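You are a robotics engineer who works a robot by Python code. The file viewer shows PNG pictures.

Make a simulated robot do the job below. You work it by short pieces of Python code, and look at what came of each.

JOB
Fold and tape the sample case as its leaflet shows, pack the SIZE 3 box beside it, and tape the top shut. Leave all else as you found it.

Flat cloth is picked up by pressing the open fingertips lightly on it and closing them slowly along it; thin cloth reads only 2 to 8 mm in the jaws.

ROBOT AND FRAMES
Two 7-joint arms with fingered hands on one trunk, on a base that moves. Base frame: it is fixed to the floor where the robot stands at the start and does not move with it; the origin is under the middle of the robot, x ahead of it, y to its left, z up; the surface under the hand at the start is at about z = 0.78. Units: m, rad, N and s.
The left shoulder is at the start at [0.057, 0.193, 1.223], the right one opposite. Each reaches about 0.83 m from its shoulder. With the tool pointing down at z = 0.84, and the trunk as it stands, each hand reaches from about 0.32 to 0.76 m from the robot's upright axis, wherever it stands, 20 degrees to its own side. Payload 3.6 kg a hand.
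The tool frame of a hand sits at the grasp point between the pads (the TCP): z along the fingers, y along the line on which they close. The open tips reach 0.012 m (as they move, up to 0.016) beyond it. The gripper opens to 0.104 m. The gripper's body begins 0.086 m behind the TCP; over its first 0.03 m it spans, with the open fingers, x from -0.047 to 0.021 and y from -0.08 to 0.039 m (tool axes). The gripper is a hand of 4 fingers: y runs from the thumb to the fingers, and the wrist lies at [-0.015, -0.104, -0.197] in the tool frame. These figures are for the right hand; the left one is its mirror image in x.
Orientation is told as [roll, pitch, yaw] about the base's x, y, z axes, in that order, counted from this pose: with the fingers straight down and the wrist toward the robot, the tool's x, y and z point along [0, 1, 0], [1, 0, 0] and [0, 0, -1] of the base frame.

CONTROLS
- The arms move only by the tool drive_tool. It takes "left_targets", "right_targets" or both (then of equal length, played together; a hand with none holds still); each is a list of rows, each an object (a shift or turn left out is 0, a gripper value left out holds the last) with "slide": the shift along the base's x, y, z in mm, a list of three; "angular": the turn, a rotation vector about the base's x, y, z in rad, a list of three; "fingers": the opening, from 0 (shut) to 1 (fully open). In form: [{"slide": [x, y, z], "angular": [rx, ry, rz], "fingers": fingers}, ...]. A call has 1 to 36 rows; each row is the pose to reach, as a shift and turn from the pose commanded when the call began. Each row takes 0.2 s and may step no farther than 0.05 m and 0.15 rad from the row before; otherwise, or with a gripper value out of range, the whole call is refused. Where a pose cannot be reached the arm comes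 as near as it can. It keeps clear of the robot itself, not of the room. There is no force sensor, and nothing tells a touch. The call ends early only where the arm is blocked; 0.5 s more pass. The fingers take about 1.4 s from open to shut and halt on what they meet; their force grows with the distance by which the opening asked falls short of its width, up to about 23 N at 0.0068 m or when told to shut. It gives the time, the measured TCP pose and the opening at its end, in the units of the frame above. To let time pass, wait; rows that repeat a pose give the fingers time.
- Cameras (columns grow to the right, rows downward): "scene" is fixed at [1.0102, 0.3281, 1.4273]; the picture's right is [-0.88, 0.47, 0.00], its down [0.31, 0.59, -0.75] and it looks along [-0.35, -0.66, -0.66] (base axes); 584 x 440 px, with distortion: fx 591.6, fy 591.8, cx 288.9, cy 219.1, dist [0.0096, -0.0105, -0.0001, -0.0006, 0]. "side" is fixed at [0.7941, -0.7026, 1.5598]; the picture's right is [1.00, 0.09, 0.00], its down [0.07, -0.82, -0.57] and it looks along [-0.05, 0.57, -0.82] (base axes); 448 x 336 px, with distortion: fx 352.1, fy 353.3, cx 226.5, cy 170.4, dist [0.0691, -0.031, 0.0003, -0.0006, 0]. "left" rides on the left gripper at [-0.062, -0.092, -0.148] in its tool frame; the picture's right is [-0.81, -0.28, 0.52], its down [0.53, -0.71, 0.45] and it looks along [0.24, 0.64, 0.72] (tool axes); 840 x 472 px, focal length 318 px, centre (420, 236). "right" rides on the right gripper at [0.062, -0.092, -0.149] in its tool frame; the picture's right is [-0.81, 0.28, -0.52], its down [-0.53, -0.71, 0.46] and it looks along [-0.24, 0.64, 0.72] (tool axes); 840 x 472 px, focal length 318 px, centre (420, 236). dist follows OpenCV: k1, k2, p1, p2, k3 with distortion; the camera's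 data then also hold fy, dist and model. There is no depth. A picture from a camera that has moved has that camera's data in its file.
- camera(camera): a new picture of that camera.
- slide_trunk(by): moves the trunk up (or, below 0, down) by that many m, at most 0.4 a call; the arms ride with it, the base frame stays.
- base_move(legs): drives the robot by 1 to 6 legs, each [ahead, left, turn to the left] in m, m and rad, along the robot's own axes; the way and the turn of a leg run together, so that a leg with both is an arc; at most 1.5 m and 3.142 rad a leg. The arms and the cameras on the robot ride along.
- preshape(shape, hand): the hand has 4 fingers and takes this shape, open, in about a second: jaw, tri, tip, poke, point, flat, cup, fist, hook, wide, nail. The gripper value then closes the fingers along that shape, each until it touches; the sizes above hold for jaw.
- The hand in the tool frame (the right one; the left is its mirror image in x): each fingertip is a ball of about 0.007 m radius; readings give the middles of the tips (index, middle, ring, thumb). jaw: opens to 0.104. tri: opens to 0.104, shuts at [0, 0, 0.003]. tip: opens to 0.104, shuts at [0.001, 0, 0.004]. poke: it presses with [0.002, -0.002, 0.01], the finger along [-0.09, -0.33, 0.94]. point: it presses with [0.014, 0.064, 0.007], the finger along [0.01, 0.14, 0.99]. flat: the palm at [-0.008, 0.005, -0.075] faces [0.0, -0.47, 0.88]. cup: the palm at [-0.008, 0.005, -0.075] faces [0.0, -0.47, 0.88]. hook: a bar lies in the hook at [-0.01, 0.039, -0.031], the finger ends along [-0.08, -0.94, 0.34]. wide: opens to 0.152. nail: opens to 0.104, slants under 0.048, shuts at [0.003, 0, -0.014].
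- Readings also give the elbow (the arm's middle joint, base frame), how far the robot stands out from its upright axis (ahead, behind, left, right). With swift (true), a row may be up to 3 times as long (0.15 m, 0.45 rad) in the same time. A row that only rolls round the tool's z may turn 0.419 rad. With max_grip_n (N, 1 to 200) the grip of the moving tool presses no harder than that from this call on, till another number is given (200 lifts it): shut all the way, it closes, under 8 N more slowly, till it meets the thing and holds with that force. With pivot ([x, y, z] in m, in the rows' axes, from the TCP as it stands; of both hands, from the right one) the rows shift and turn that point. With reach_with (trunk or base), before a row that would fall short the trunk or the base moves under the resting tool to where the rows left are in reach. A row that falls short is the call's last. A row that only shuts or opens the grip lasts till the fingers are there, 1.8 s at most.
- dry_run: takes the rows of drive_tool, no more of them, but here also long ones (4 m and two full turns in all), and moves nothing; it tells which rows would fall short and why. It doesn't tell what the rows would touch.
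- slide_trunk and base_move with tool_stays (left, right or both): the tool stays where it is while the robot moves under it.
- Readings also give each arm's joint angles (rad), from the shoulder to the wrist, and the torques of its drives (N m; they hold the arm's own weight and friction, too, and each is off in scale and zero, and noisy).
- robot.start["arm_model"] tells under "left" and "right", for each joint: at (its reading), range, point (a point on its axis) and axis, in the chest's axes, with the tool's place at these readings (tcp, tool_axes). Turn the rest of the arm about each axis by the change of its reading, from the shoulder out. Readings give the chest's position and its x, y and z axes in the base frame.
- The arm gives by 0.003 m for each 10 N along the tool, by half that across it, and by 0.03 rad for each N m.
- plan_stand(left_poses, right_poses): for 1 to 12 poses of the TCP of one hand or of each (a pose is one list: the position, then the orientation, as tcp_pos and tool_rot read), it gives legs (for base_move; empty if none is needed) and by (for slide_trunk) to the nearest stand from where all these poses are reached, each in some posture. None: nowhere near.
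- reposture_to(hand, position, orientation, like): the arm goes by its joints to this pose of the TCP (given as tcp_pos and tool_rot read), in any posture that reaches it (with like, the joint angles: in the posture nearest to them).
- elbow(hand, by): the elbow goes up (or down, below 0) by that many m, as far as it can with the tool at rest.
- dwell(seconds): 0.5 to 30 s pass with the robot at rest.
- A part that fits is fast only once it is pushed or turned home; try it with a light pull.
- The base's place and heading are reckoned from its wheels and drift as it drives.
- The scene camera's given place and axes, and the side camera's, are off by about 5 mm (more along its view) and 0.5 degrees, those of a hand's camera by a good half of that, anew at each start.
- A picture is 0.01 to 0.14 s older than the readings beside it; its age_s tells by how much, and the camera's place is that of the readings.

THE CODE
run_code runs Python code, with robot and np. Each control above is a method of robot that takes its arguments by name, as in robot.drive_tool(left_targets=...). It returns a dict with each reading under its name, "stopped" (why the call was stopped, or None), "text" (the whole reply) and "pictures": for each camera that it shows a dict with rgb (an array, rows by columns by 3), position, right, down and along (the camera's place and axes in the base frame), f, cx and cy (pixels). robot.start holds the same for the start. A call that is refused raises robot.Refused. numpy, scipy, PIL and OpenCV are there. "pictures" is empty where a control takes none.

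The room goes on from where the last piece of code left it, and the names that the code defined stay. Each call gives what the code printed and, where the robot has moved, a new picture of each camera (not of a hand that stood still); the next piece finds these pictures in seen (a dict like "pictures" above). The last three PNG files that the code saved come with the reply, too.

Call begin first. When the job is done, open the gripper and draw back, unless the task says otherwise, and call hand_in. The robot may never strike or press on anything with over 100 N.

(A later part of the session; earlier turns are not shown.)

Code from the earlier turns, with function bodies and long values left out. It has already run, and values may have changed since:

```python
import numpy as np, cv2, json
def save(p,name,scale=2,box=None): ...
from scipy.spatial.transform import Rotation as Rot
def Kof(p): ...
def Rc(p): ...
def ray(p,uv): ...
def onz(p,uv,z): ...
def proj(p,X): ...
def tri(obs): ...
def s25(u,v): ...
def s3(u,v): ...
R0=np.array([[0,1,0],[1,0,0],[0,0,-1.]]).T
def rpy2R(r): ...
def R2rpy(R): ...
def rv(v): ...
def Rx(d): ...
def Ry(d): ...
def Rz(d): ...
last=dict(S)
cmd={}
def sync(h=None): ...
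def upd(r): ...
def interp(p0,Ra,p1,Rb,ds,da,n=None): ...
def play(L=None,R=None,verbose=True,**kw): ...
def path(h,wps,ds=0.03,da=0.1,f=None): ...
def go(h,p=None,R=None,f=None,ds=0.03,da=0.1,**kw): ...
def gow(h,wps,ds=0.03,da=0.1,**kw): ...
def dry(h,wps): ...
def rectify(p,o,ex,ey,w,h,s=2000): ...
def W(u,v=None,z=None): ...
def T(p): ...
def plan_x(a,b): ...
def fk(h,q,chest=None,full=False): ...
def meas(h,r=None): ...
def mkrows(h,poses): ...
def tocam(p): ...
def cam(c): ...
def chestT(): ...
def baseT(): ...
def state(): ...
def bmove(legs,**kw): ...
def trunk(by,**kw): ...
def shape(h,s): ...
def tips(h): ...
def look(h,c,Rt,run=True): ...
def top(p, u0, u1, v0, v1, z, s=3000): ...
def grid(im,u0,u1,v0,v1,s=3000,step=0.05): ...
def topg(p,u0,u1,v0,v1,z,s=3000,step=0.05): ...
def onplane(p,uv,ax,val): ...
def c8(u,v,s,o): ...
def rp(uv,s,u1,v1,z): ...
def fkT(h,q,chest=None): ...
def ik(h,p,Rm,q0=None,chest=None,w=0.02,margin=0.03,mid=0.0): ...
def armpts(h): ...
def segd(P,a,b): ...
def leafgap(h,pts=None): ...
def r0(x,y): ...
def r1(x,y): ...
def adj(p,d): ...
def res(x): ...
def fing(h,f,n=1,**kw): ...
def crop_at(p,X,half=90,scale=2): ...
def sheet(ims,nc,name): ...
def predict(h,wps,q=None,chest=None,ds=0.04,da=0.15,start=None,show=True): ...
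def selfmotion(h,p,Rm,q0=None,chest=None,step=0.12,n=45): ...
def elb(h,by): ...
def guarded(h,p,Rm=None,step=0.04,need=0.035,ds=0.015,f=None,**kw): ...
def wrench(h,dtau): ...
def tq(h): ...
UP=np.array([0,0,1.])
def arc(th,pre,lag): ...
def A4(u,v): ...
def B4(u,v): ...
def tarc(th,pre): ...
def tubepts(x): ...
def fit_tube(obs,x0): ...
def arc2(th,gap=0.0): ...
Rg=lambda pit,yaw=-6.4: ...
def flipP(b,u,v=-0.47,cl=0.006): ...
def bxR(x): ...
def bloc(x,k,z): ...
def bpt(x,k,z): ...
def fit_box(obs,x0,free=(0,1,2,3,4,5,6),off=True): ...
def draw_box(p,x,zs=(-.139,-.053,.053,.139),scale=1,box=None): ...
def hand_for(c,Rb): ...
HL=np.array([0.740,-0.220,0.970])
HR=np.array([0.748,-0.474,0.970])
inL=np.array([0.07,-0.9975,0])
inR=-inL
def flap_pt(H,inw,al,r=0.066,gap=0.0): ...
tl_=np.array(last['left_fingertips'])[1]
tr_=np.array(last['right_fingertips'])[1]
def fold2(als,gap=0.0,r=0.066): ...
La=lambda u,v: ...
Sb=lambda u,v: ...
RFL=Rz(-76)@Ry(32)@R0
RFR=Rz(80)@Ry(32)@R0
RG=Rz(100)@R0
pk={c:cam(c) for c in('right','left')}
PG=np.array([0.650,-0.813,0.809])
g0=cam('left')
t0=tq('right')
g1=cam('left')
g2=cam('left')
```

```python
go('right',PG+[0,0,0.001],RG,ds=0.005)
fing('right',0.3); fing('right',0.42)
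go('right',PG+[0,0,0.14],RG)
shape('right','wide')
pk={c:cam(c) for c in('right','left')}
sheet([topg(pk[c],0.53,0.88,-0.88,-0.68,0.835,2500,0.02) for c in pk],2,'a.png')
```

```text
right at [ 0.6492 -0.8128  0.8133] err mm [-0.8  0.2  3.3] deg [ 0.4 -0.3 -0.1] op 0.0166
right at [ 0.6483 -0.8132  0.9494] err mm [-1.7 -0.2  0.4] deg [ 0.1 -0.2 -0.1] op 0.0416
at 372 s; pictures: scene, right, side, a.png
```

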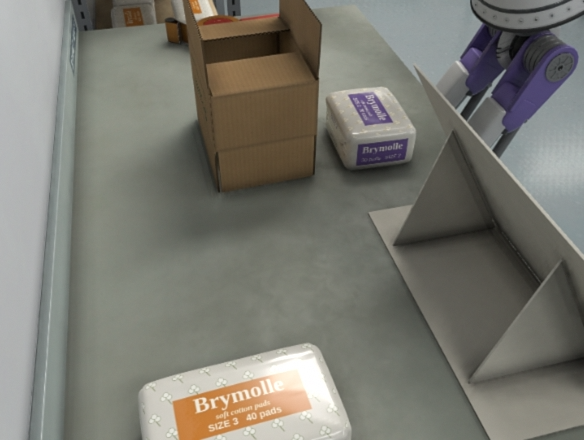

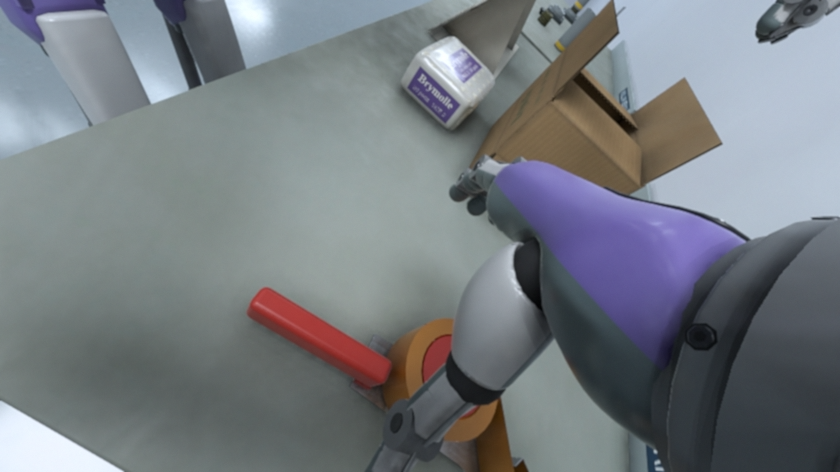

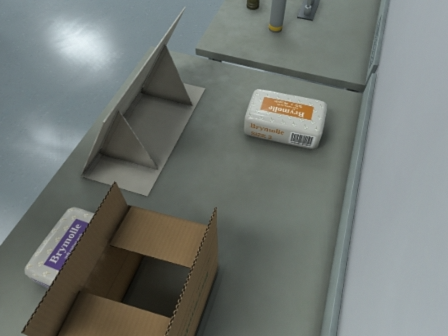

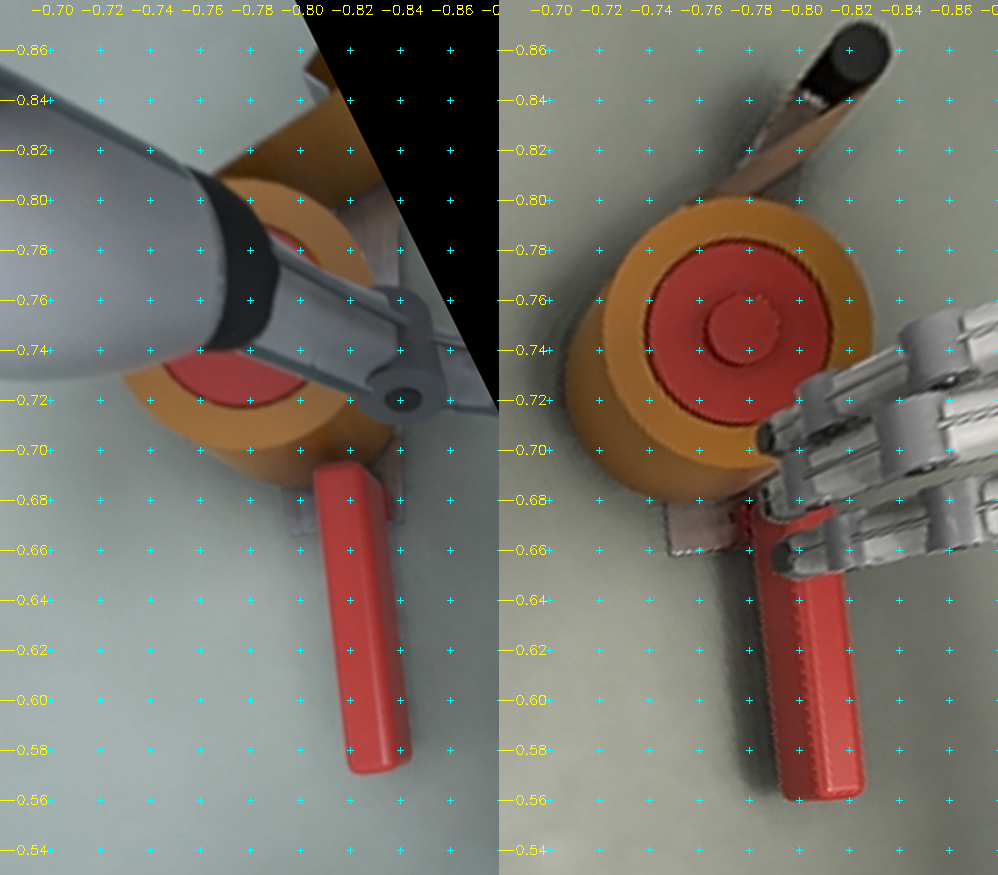

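```python
RG=Rz(66)@R0; PG=np.array([0.751,-0.778,0.806])+RG[:,0]*0.005
go('right',PG+[0,0,0.07],RG,f=0.95); fing('right',0.95); print(last['right_opening'],tips('right'))
go('right',PG,RG,ds=0.012)
t0=tq('right')
fing('right',0.8); fing('right',0); print(last['right_opening'],np.array(last['right_fingertips']),meas('right')[0]-PG)
g0=cam('left'); 
go('right',PG+[0,0,0.03],RG,ds=0.006); g1=cam('left'); print(wrench('right',tq('right')-t0),np.array(last['right_fingertips']))
go('right',None,Rz(12)@RG,da=0.05); g2=cam('left')
sheet([cv2.resize(g['rgb'][110:290,490:790],None,fx=2,fy=2,interpolation=cv2.INTER_CUBIC) for g in(g0,g1,g2)],3,'a.png')
```

```text
right at [ 0.747  -0.7754  0.8763] err mm [0.5 0.5 0.3] deg [0.  0.1 0. ] op 0.1445
0.1445 [[ 0.7731 -0.7014  0.8875]
 [ 0.7897 -0.7077  0.8864]
 [ 0.804  -0.7132  0.8902]
 [ 0.7146 -0.8489  0.8881]]
right at [ 0.7465 -0.7755  0.8048] err mm [ 0.   0.5 -1.2] deg [0.2 0.1 0. ] op 0.1445
0.1184 [[ 0.0057  0.0648 -0.0019]
 [-0.0107  0.0616 -0.0003]
 [-0.0274  0.0628 -0.0019]
 [ 0.0003 -0.0558  0.    ]] [-0.0012 -0.0012  0.0009]
right at [ 0.7464 -0.7757  0.8354] err mm [-0.   0.3 -0.6] deg [0.1 0.  0.1] op 0.1014
[-3.1946 -1.6221  6.4334] [[ 0.0068  0.0683 -0.0027]
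 [-0.0115  0.0638  0.    ]
 [-0.0274  0.0628 -0.0019]
 [ 0.0002 -0.0529  0.0024]]
right at [ 0.7468 -0.7749  0.8364] err mm [0.4 1.  0.4] deg [ 0.  -0.1 -0. ] op 0.1014
at 384 s; pictures: scene, right, side, a.png
```

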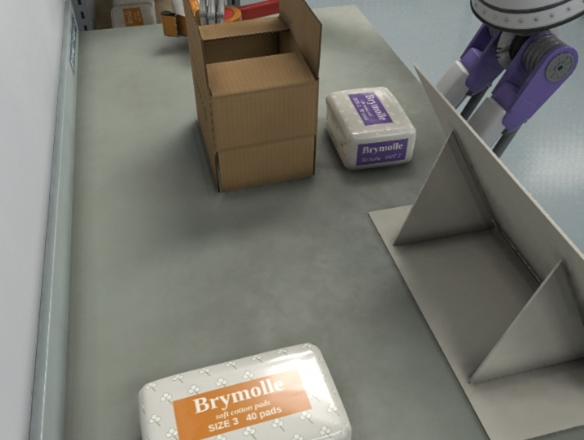

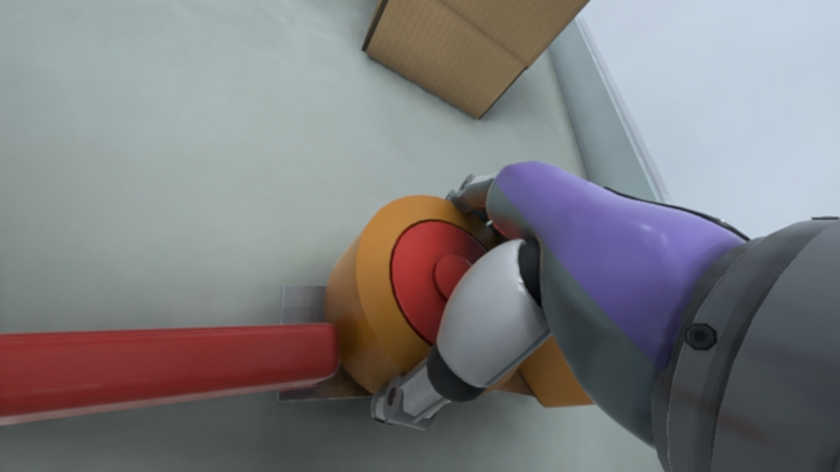

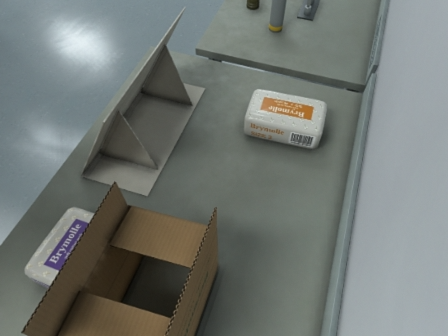

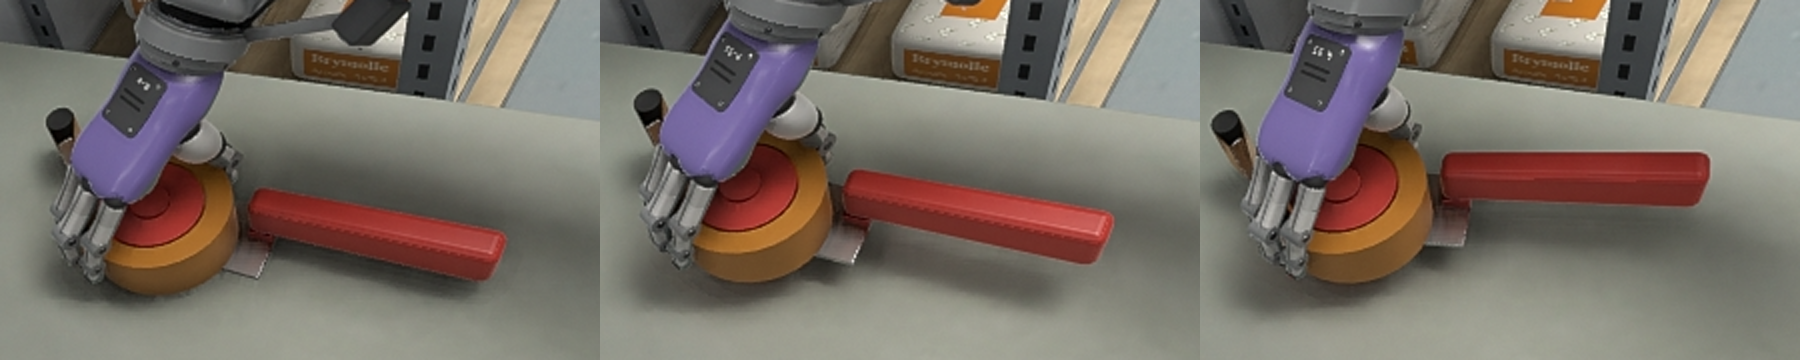

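```python
def Gly(g): return Rz(g)
def Gw(psi,yaw=0):
    s,c=np.sin(np.radians(psi)),np.cos(np.radians(psi)); return Rz(yaw)@np.array([[s,0,-c],[c,0,s],[0,-1,0]]).T
ROLL=np.array([-0.1077,0.060,0])
G0=Gly(5.5); org0=np.array([0.751,-0.778,0.808])-G0@ROLL
gR=G0.T@RG; gP=G0.T@(PG-org0)      # hand in gun frame
def gun2hand(o,Gm): return np.array(o)+Gm@gP,Gm@gR
def hand2gun(p,Rm): Gm=Rm@gR.T; return p-Gm@gP,Gm
rA=cam('right')
go('right',PG+[-0.03,0.02,0.16],RG,ds=0.02)
wp=[gun2hand([0.76,-0.64,0.90],Gw(50)),gun2hand([0.70,-0.62,0.87],Gw(0))]
predict('right',wp); r=dry('right',wp)
gow('right',wp[:1],ds=0.02,da=0.08); rB=cam('right'); lB=cam('left'); hB=meas('right')
gow('right',wp[1:],ds=0.02,da=0.08); rC=cam('right'); lC=cam('left'); hC=meas('right')
sheet([x['rgb'][150:,0:620] for x in(rA,rB,rC)],3,'a.png'); save(lB,'b.png',1); state()
```

```text
right at [ 0.7161 -0.7553  0.9633] err mm [-0.4  0.6 -2.7] deg [-0.2 -0.1 -0. ] op 0.1018
right [ 0.7143 -0.638   1.0199] err 0.000 q [ 0.68  0.58 -0.46  1.54  2.58 -0.62 -0.58] el [ 0.35 -0.92  0.99] wr [ 0.62 -0.84  0.97] leaf [0.673 0.661 0.493 0.639]
right [ 0.7625 -0.618   0.9821] err 0.000 q [ 1.32  0.82 -1.34  1.5   2.57 -0.3   0.51] el [ 0.43 -0.97  1.11] wr [ 0.66 -0.82  1.02] leaf [0.673 0.644 0.492 0.634]
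every row is in reach
right at [ 0.7148 -0.6377  1.0186] err mm [ 0.4  0.3 -1.3] deg [0.1 0.3 0.1] op 0.1018
right at [ 0.7619 -0.6184  0.98  ] err mm [-0.5 -0.4 -2.1] deg [0.2 0.1 0.1] op 0.1012
left [ 0.6598 -0.5583  1.1282] [  0.   -0.1 -30. ] op 0.0952 jaw q [ 2.49  0.59 -1.91  2.03  1.42 -0.96  1.02] el [ 0.48 -0.22  1.37]
right [ 0.7619 -0.6184  0.98  ] [90.2 29.6  0.1] op 0.1012 wide q [ 1.22  0.79 -1.19  1.49  2.33 -0.35  0.68] el [ 0.42 -0.96  1.09]
t 396.7 base [ 0.1889 -0.5694 -0.0014] chest [ 0.2227 -0.568   1.2454] bow 21.2 trunk [-0.465, 0.071]
at 397 s; pictures: scene, right, side, a.png, b.png
```

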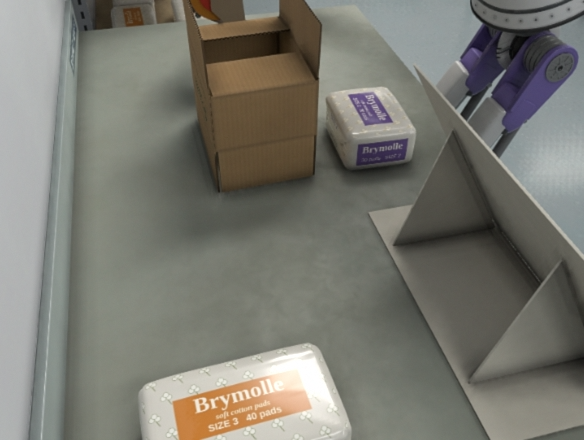

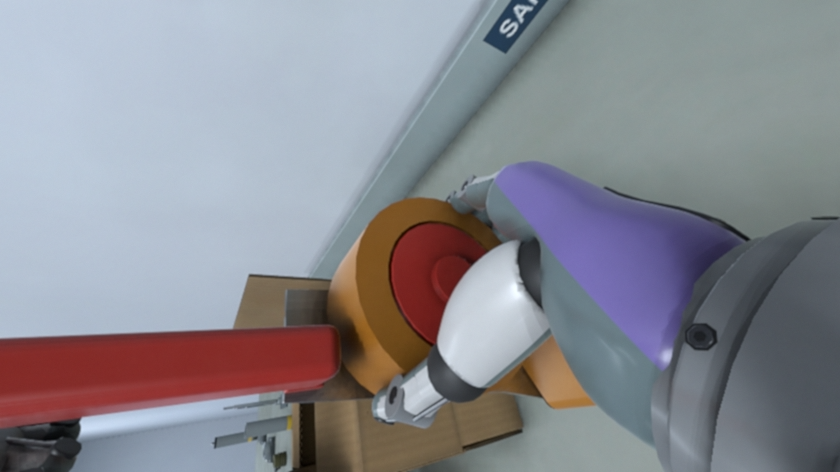

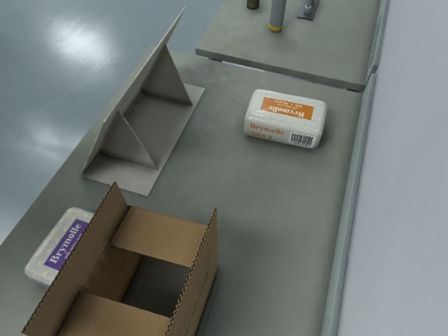

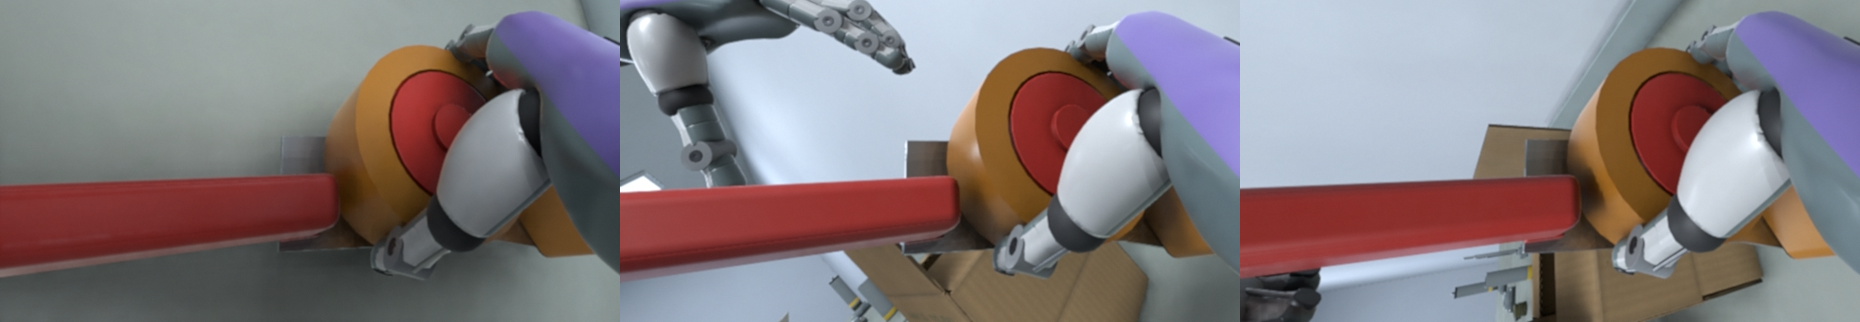

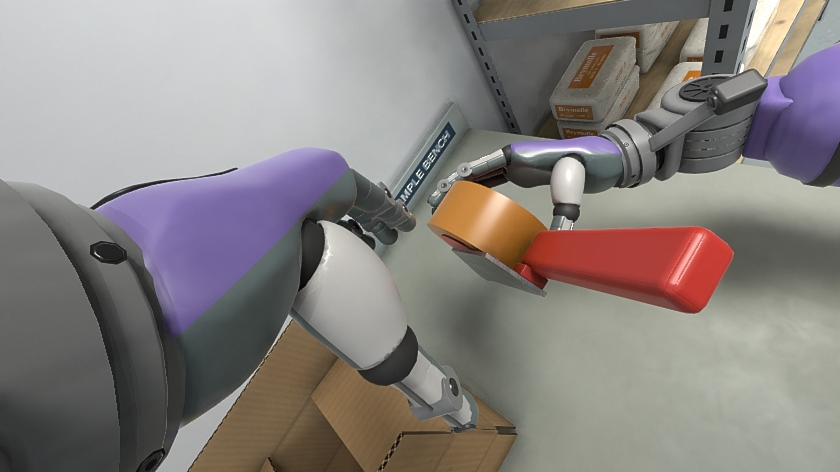

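```python
go('left',[0.62,-0.50,1.15],Rz(-60)@Ry(-10)@R0,f=0); fing('left',0)
RN=Rz(-90)@Ry(-30)@R0
o,Gm=hand2gun(*meas('right')); hp=o+Gm@np.array([-0.27,0.037,0]); print(hp)
go('left',hp+[-0.065,0.0,0],RN,ds=0.02)
t0=tq('left'); ims=[cam('right')['rgb'][230:,0:420]]
for d in [-0.05,-0.044,-0.038,-0.032]:
    play(L=[(hp+[d,0,0],RN)]*2,verbose=False); F=wrench('left',tq('left')-t0)
    print(d,((meas('left')[0]-cmd['left'][0])*1000).round(1),F.round(1),np.degrees(Rot.from_matrix(meas('right')[1]@cmd['right'][1].T).as_rotvec()).round(1))
    ims.append(cam('right')['rgb'][230:,0:420])
    if F[0]>4: break
go('left',hp+[-0.08,0.0,0],RN,ds=0.02); ims.append(cam('right')['rgb'][230:,0:420])
sheet(ims,3,'a.png')
```

```text
left at [ 0.6208 -0.5     1.1518] err mm [ 0.8 -0.   1.8] deg [-0.1 -0.3  0. ] op 0.0502
[ 0.7361 -0.6206  1.1382]
left at [ 0.6708 -0.6199  1.1392] err mm [-0.3  0.7  1. ] deg [-0.1  0.   0.1] op 0.0
-0.05 [ 2.   0.6 -0.7] [-1.3  0.8  0.9] [ 0.2 -0.2  0. ]
-0.044 [ 1.1 -0.1  0. ] [-0.8  0.3  1.2] [ 0.1 -0.1 -0.1]
-0.038 [-0.1 -0.4  0.2] [0.1 0.8 1. ] [0.  0.3 0.1]
-0.032 [-1.   1.1  0.9] [1.4 1.2 0.2] [ 0.1  1.  -0.1]
left at [ 0.6557 -0.6204  1.139 ] err mm [-0.4  0.2  0.8] deg [-0.1 -0.1  0.4] op 0.0
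at 407 s; pictures: scene, left, side, a.png
```

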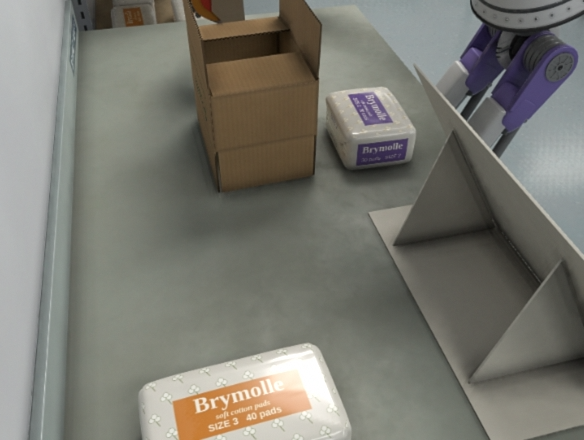

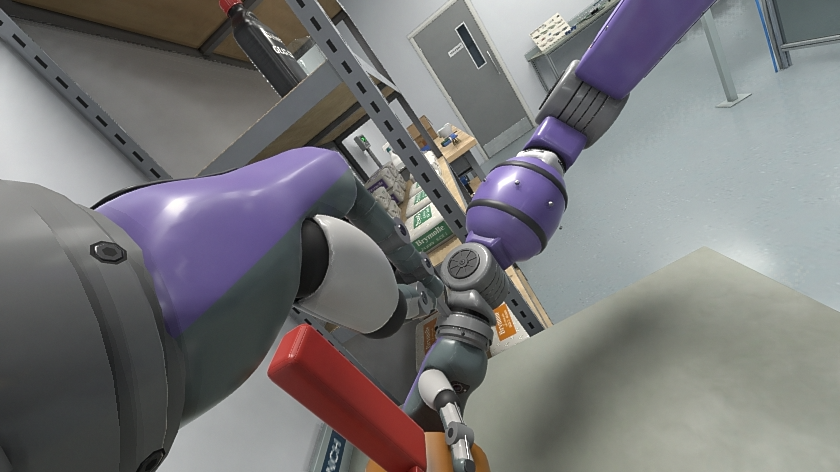

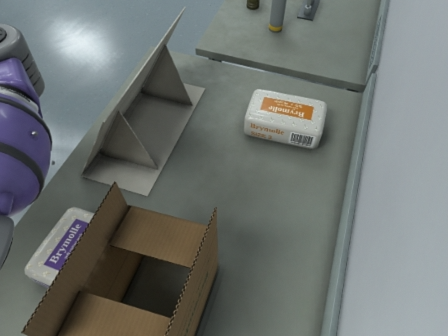

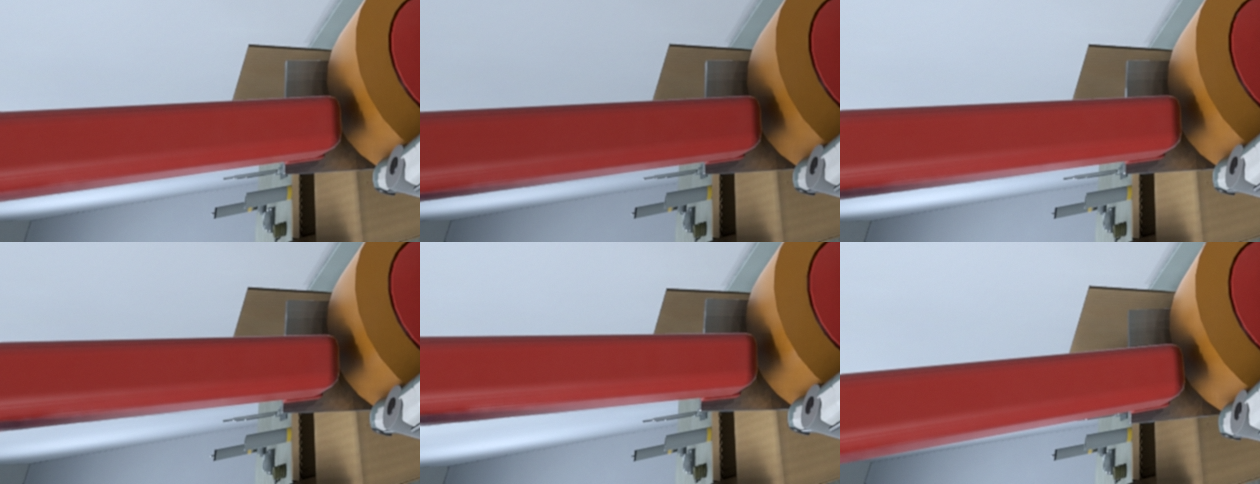

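```python
a=cam('right'); upd(robot.dwell(seconds=2)); b=cam('right')
print(np.array(last['right_fingertips']),last['right_opening'])
sheet([x['rgb'][150:,0:620] for x in(rC,a,b)],3,'a.png')
```

```text
[[ 0.0058  0.067  -0.0038]
 [-0.0105  0.0646  0.0009]
 [-0.0274  0.0628 -0.0019]
 [-0.0005 -0.0528  0.0023]] 0.1005
at 409 s; pictures: scene, side, a.png
```

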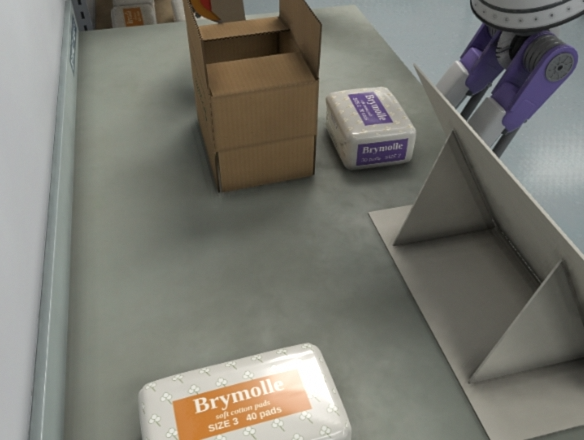

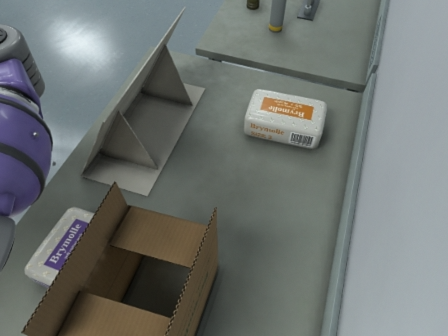

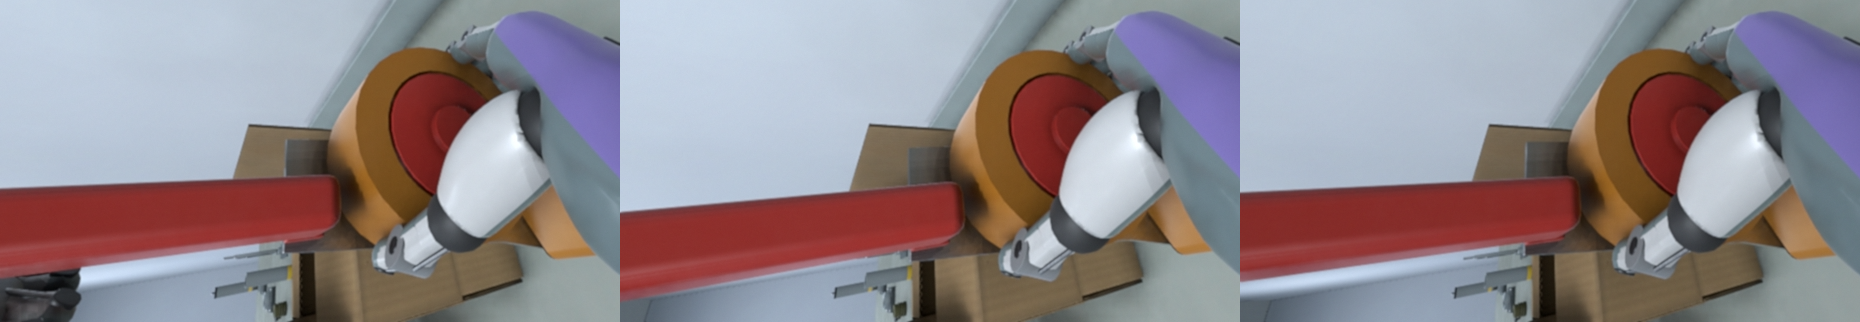

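```python
def redtop(p,x=40):
    im=p['rgb'].astype(int); m=(im[:,x-5:x+5,0]>1.6*im[:,x-5:x+5,1]+10).mean(1)>0.5; i=np.where(m)[0]; return (i.min(),i.max()) if len(i) else None
def hold(h,n=3): return play(**{('L' if h=='left' else 'R'):[cmd[h]]*n},verbose=False)
t0=tq('right'); tl0=tq('left'); print(redtop(cam('right')))
go('left',hp+[-0.052,0,0],RN,ds=0.007)
for d in [-0.046,-0.040,-0.034,-0.028,-0.022,-0.028,-0.034,-0.040,-0.046,-0.052]:
    play(L=[((cmd['left'][0]+hp+[d,0,0])/2,RN)]+[(hp+[d,0,0],RN)]*3,verbose=False)
    dt=tq('right')-t0
    print(d,redtop(cam('right')),'tau',dt[4:].round(2),'FL',wrench('left',tq('left')-tl0).round(1),'wrist',np.degrees(Rot.from_matrix(meas('right')[1]@cmd['right'][1].T).as_rotvec()).round(1),(np.array(last['right_fingertips'])[[1,3],0]*1000).round(1),'L err',((meas('left')[0]-cmd['left'][0])[0]*1000).round(1),last['left_fingertips'][2])
go('left',hp+[-0.08,0.0,0],RN,ds=0.01)
```

```text
(np.int64(343), np.int64(422))
left at [ 0.6847 -0.6207  1.1375] err mm [ 0.6 -0.1 -0.7] deg [-0.1  0.1  0.2] op 0.0
-0.046 (np.int64(343), np.int64(419)) tau [-0.07  0.02  0.01] FL [ 0.5 -1.9  0. ] wrist [ 0.2 -0.1  0.1] [-10.5  -0.5] L err 0.0 [0.027, 0.0035, -0.0003]
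-0.04 (np.int64(335), np.int64(410)) tau [-0.07 -0.1  -0.05] FL [-0.1  0.1  0.7] wrist [ 0.1  0.1 -0. ] [-10.5   0. ] L err -0.6 [0.027, 0.0035, -0.0003]
-0.034 (np.int64(329), np.int64(407)) tau [-0.29 -0.41 -0.23] FL [ 1.8 -0.2  0.6] wrist [ 0.1  0.8 -0. ] [-11.6   1.1] L err -0.2 [0.027, 0.0035, -0.0003]
-0.028 (np.int64(322), np.int64(399)) tau [-0.53 -0.64 -0.44] FL [2.4 1.8 1.1] wrist [0.1 1.4 0. ] [-11.3   1.5] L err -1.5 [0.027, 0.0035, -0.0003]
-0.022 (np.int64(318), np.int64(392)) tau [-0.68 -0.86 -0.61] FL [ 3.8  3.  -0.4] wrist [ 0.1  2.  -0.1] [-11.3   2. ] L err -1.6 [0.027, 0.0035, -0.0003]
-0.028 (np.int64(326), np.int64(402)) tau [-0.64 -0.71 -0.56] FL [3.  2.3 0.9] wrist [ 0.1  1.8 -0. ] [-9.7  0.6] L err -2.2 [0.027, 0.0035, -0.0003]
-0.034 (np.int64(338), np.int64(414)) tau [-0.56 -0.53 -0.4 ] FL [2.6 0.1 1.4] wrist [0.1 1.3 0. ] [-9.7 -0.4] L err -0.8 [0.0273, 0.0031, -0.0009]
-0.04 (np.int64(347), np.int64(423)) tau [-0.43 -0.43 -0.31] FL [1.2 0.9 1.1] wrist [ 0.3  0.8 -0.1] [-9.1 -2. ] L err -0.5 [0.0273, 0.0031, -0.0009]
-0.046 (np.int64(359), np.int64(431)) tau [-0.1   0.14 -0.01] FL [-0.8  0.7  0.6] wrist [ 0.1 -0.1  0. ] [-11.   -3.8] L err 1.2 [0.0273, 0.0035, -0.0004]
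-0.052 (np.int64(343), np.int64(418)) tau [-0.07  0.    0.03] FL [ 0.7 -2.9  0.3] wrist [ 0.3  0.  -0.2] [-11.   -1.6] L err 0.1 [0.0273, 0.0035, -0.0004]
left at [ 0.6571 -0.6203  1.1371] err mm [ 1.   0.3 -1.1] deg [-0.1  0.1  0.1] op 0.0
at 421 s; pictures: scene, side
```

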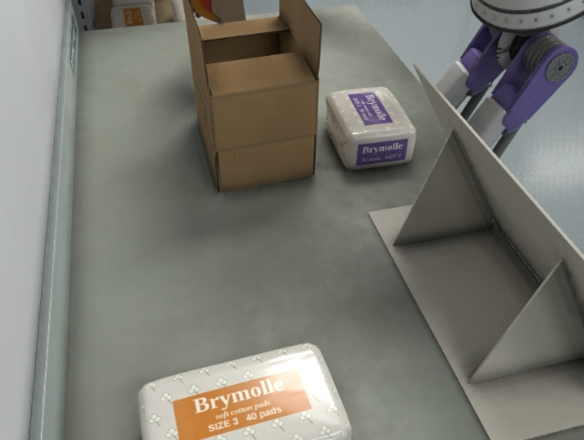

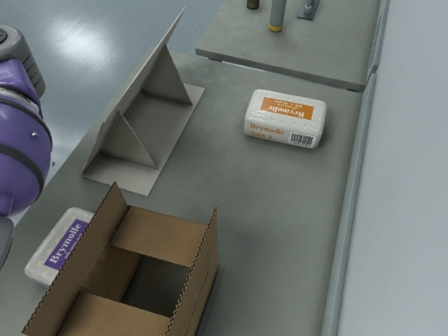

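```python
go('left',[0.62,-0.42,1.19],Rz(-50)@Ry(-5)@R0)
def ly(rollxy,g,z=0.808): Gm=Gly(g); return np.array([*rollxy,z])-Gm@ROLL,Gm
o,Gm=ly((0.751,-0.775),9)
gow('right',[gun2hand([0.76,-0.66,0.91],Gw(50)),gun2hand(o+[-0.03,0.01,0.15],Gm),gun2hand(o+[0,0,0.02],Gm)],ds=0.02,da=0.08)
def lower_until(h,steps,thr=0.002,dirv=np.array([0,0,-1.])):
    p0,Rm=cmd[h]; t0=tq(h); e0=(meas(h)[0]-p0)@-dirv
    for d in steps:
        play(**{('L' if h=='left' else 'R'):[(p0+dirv*d,Rm)]*2},verbose=False)
        ez=(meas(h)[0]-cmd[h][0])@-dirv; F=wrench(h,tq(h)-t0); print('  ',d,round(ez,4),F.round(1))
        if ez>thr and F@dirv>2.5: break
lower_until('right',[0.008,0.014,0.018,0.021,0.024])
fing('right',0.85); fing('right',0.95)
go('right',cmd['right'][0]+[0,0,0.12],ds=0.02)
```

```text
left at [ 0.6214 -0.4187  1.1905] err mm [1.4 1.3 0.5] deg [-0.2 -0.1  0. ] op 0.0
right at [ 0.746  -0.7734  0.8244] err mm [-0.3 -0.1 -1.6] deg [-0.1 -0.  -0. ] op 0.1004
   0.008 -0.0011 [-0.3 -0.   1.2]
   0.014 0.0003 [ 2.1  1.7 -4.3]
   0.018 0.0026 [ 1.8  2.4 -9.9]
right at [ 0.7462 -0.7723  0.9263] err mm [-0.1  0.9 -1.7] deg [-0.3 -0.1 -0.1] op 0.1452
at 438 s; pictures: scene, right, left, side
```

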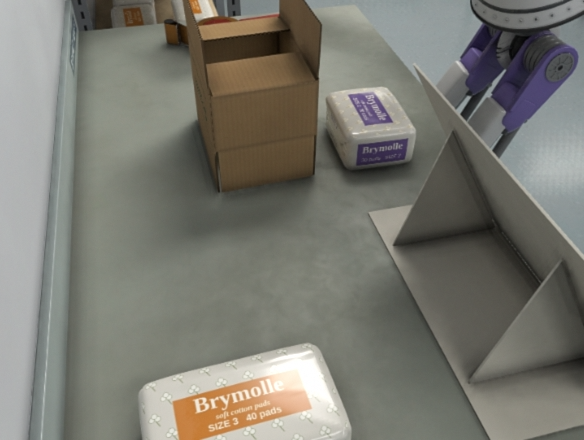

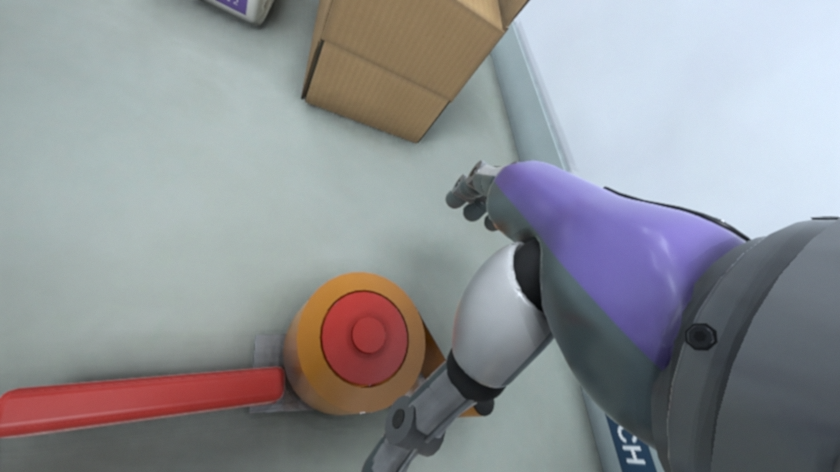

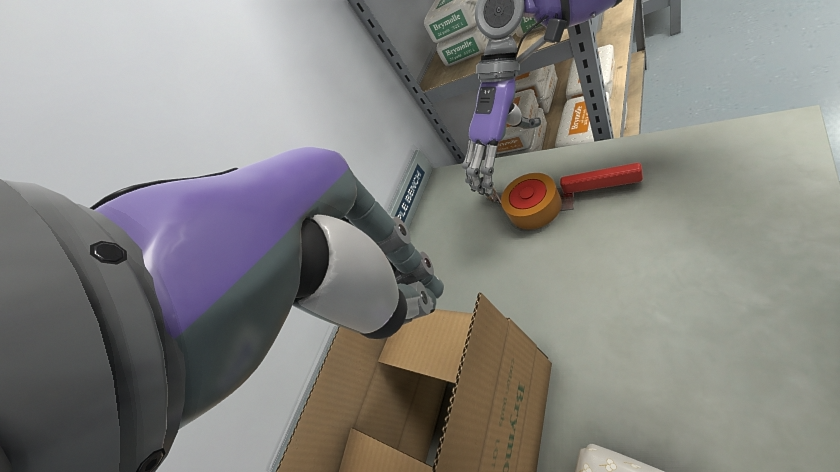

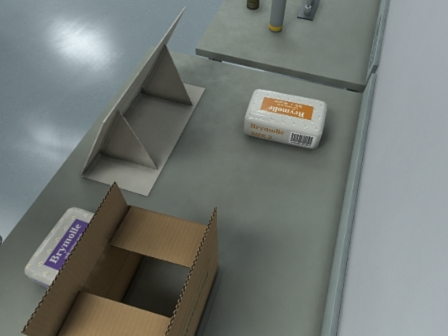

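```python
gow('right',[([0.68,-0.72,1.06],Rz(30)@R0),([0.62,-0.68,1.14],Rz(5)@Ry(-5)@R0)])
shape('right','jaw')
bmove([[0.0,0.15,0]]); 
go('left',[0.70,-0.12,1.18],Rz(-45)@Ry(0)@R0,f=1)
state(); print(leafgap('left'))
pk={c:cam(c) for c in('scene','side','right','left')}
sheet([topg(pk[c],0.62,0.87,-0.51,-0.18,z,1700) for z in(1.057,) for c in('right','side','left')],3,'a.png')
```

```text
right at [ 0.6191 -0.6813  1.1381] err mm [-0.9 -1.3 -1.9] deg [-0.1 -0.2 -0.2] op 0.1452
left at [ 0.701  -0.1204  1.1808] err mm [ 1.  -0.4  0.8] deg [-0.1  0.1  0.2] op 0.1038
left [ 0.701  -0.1204  1.1808] [ -0.1   0.  -44.8] op 0.1038 jaw q [ 2.47  1.17 -1.83  1.59  2.02 -1.2  -0.39] el [0.37 0.05 1.31]
right [ 0.6208 -0.5311  1.1394] [-0.1 -5.2  5.2] op 0.0954 jaw q [ 1.68  0.78 -0.92  2.37  1.01 -1.86  1.2 ] el [ 0.47 -0.81  1.2 ]
t 445.6 base [ 0.191  -0.4216  0.0026] chest [ 0.2208 -0.4187  1.246 ] bow 21.1 trunk [-0.466, 0.071]
[0.258 0.242 0.149 0.256]
at 446 s; pictures: scene, right, left, side, a.png
```

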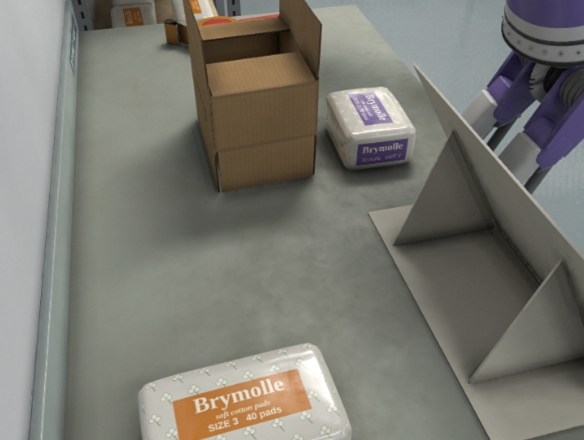

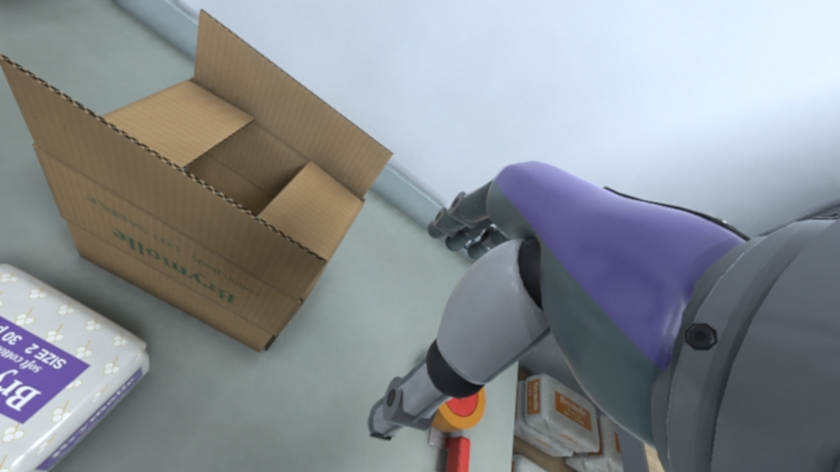

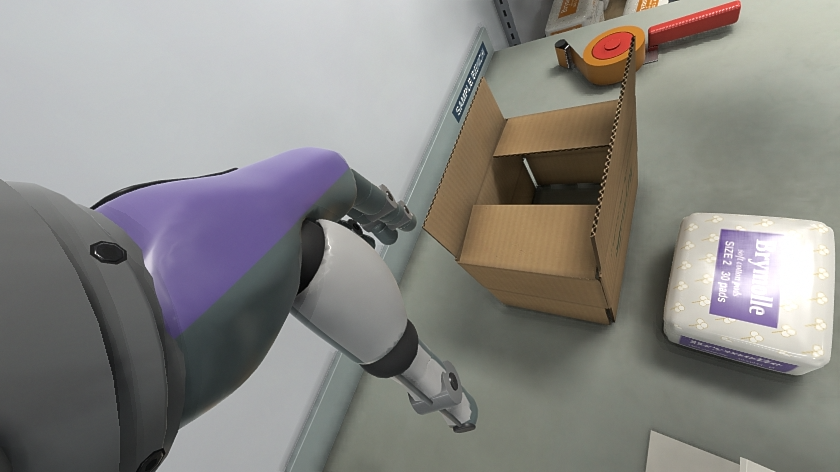

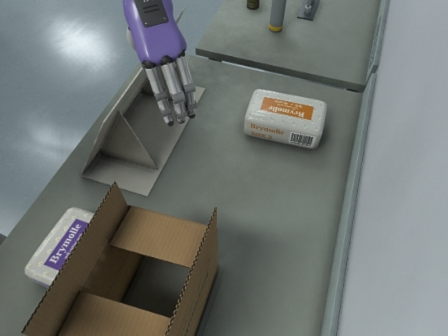

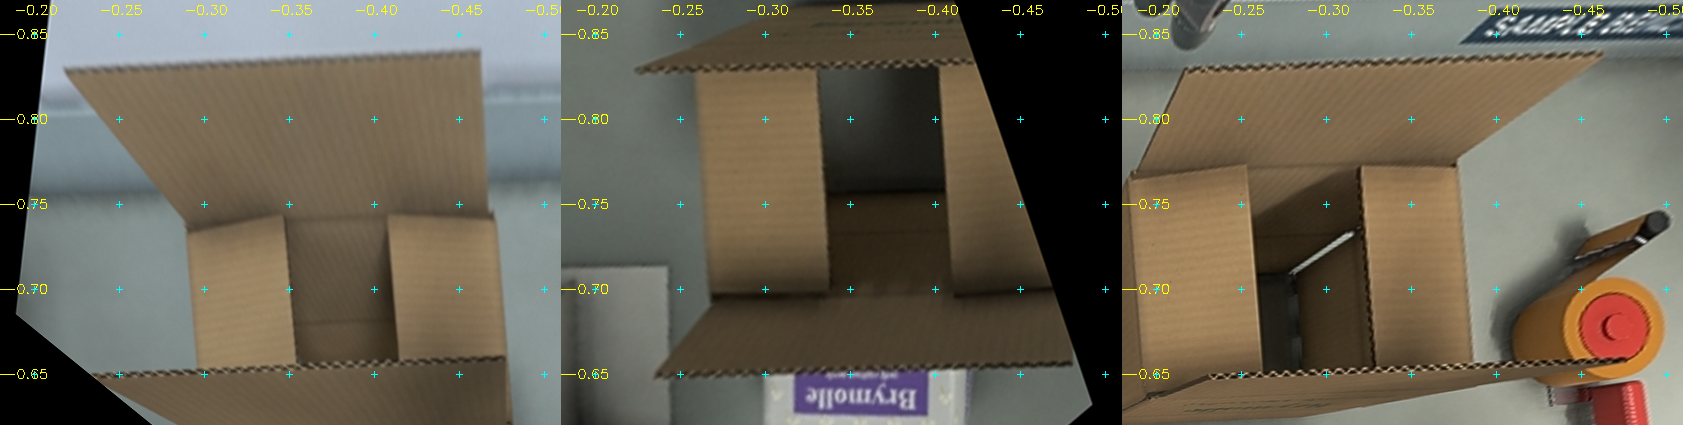

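```python
Pp=np.array([0.654,-0.355,1.036]); Rp=Rz(2.3)@R0; cb=np.array([0.744,-0.347,1.036])
relp=Rz(-2.3)@(Pp-cb)
def turnpose(c,yaw,dz=0.002): return np.array([c[0],c[1],1.036+dz])+Rz(yaw)@relp,Rz(yaw)@R0
wp=[turnpose((0.775,-0.37),2.3)]+[turnpose((0.775,-0.38),y) for y in range(10,91,10)]+[turnpose((0.757,-0.38),90)]
gow('right',[(Pp+[0,0,0.07],Rp,0.4),(Pp,Rp,0.4)],ds=0.02)
fing('right',0.15); fing('right',0); print(last['right_opening'])
r=dry('right',wp)
if 'short' not in r['text'] and last['right_opening']>0.0005:
    gow('right',wp,ds=0.012,da=0.07)
```

```text
right at [ 0.6533 -0.3545  1.036 ] err mm [-0.7  0.5  0. ] deg [-0.2  0.2 -0.2] op 0.0411
0.0055
every row is in reach
right at [ 0.7596 -0.4691  1.0369] err mm [-1.8  1.1 -1.1] deg [-0.2 -0.1  0.2] op 0.0041
at 461 s; pictures: scene, right, side
```

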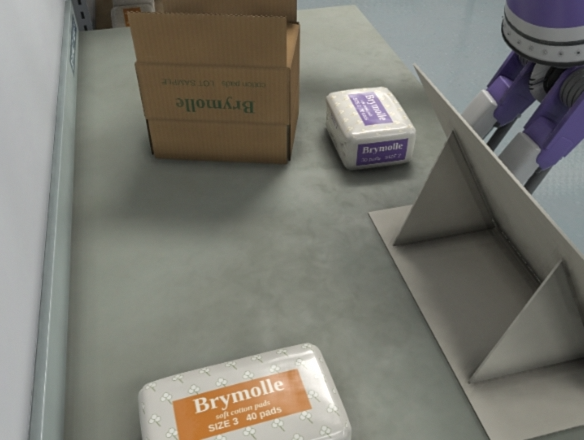

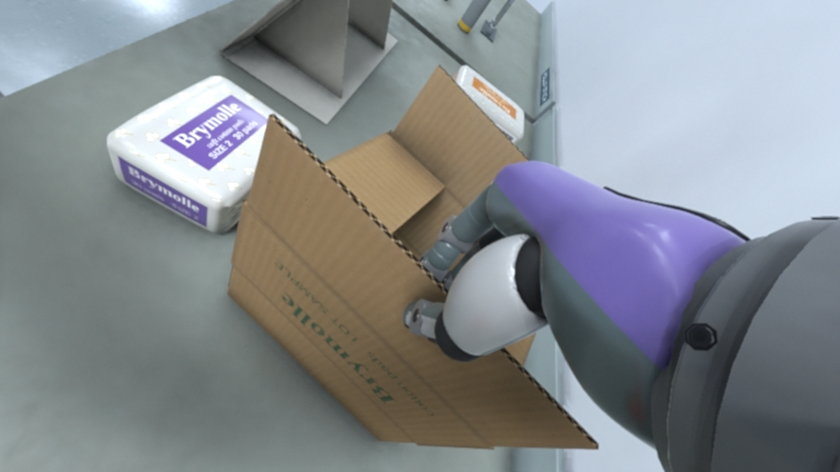

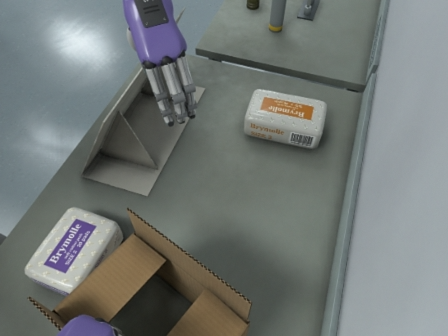

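```python
ps,pd=cam('scene'),cam('side')
def yawof(a,b): d=b-a; return np.degrees(np.arctan2(d[1],d[0]))
a,b=onz(ps,(289,162),.781),onz(ps,(155,158),.781); print(a,b,yawof(a,b))
a,b=onz(pd,(128,209),1.057),onz(pd,(251,302),1.057); print(a,b,yawof(a,b))
y0=yawof(a,b)
gow('right',[turnpose((0.757,-0.385),90-y0)],ds=0.006,da=0.03)
go('right',cmd['right'][0]-UP*0.002); fing('right',0.15); fing('right',0.4)
go('right',cmd['right'][0]+UP*0.08,ds=0.02)
go('right',[0.72,-0.60,1.17],Rz(60)@Ry(5)@R0)
pk={c:cam(c) for c in('scene','side','right','left')}
sheet([topg(pk[c],0.60,0.92,-0.53,-0.23,z,1700) for z in(1.057,0.972) for c in('right','side','left')],3,'a.png')
```

```text
[ 0.6901 -0.2789  0.781 ] [ 0.9291 -0.3449  0.781 ] -15.435098647764606
[ 0.6964 -0.2748  1.057 ] [ 0.9275 -0.3463  1.057 ] -17.18753837716859
right at [ 0.7877 -0.4692  1.0365] err mm [-0.2  0.7 -1.5] deg [ 0.1  0.  -0.1] op 0.003
right at [ 0.7863 -0.4712  1.0364] err mm [-1.5 -1.2  0.4] deg [ 0.1  0.  -0.2] op 0.003
right at [ 0.7863 -0.4703  1.1169] err mm [-1.5 -0.3  0.9] deg [ 0.1 -0.1 -0.1] op 0.0394
right at [ 0.7194 -0.5997  1.1699] err mm [-0.6  0.3 -0.1] deg [ 0.1  0.1 -0. ] op 0.0394
at 471 s; pictures: scene, right, side, a.png
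```

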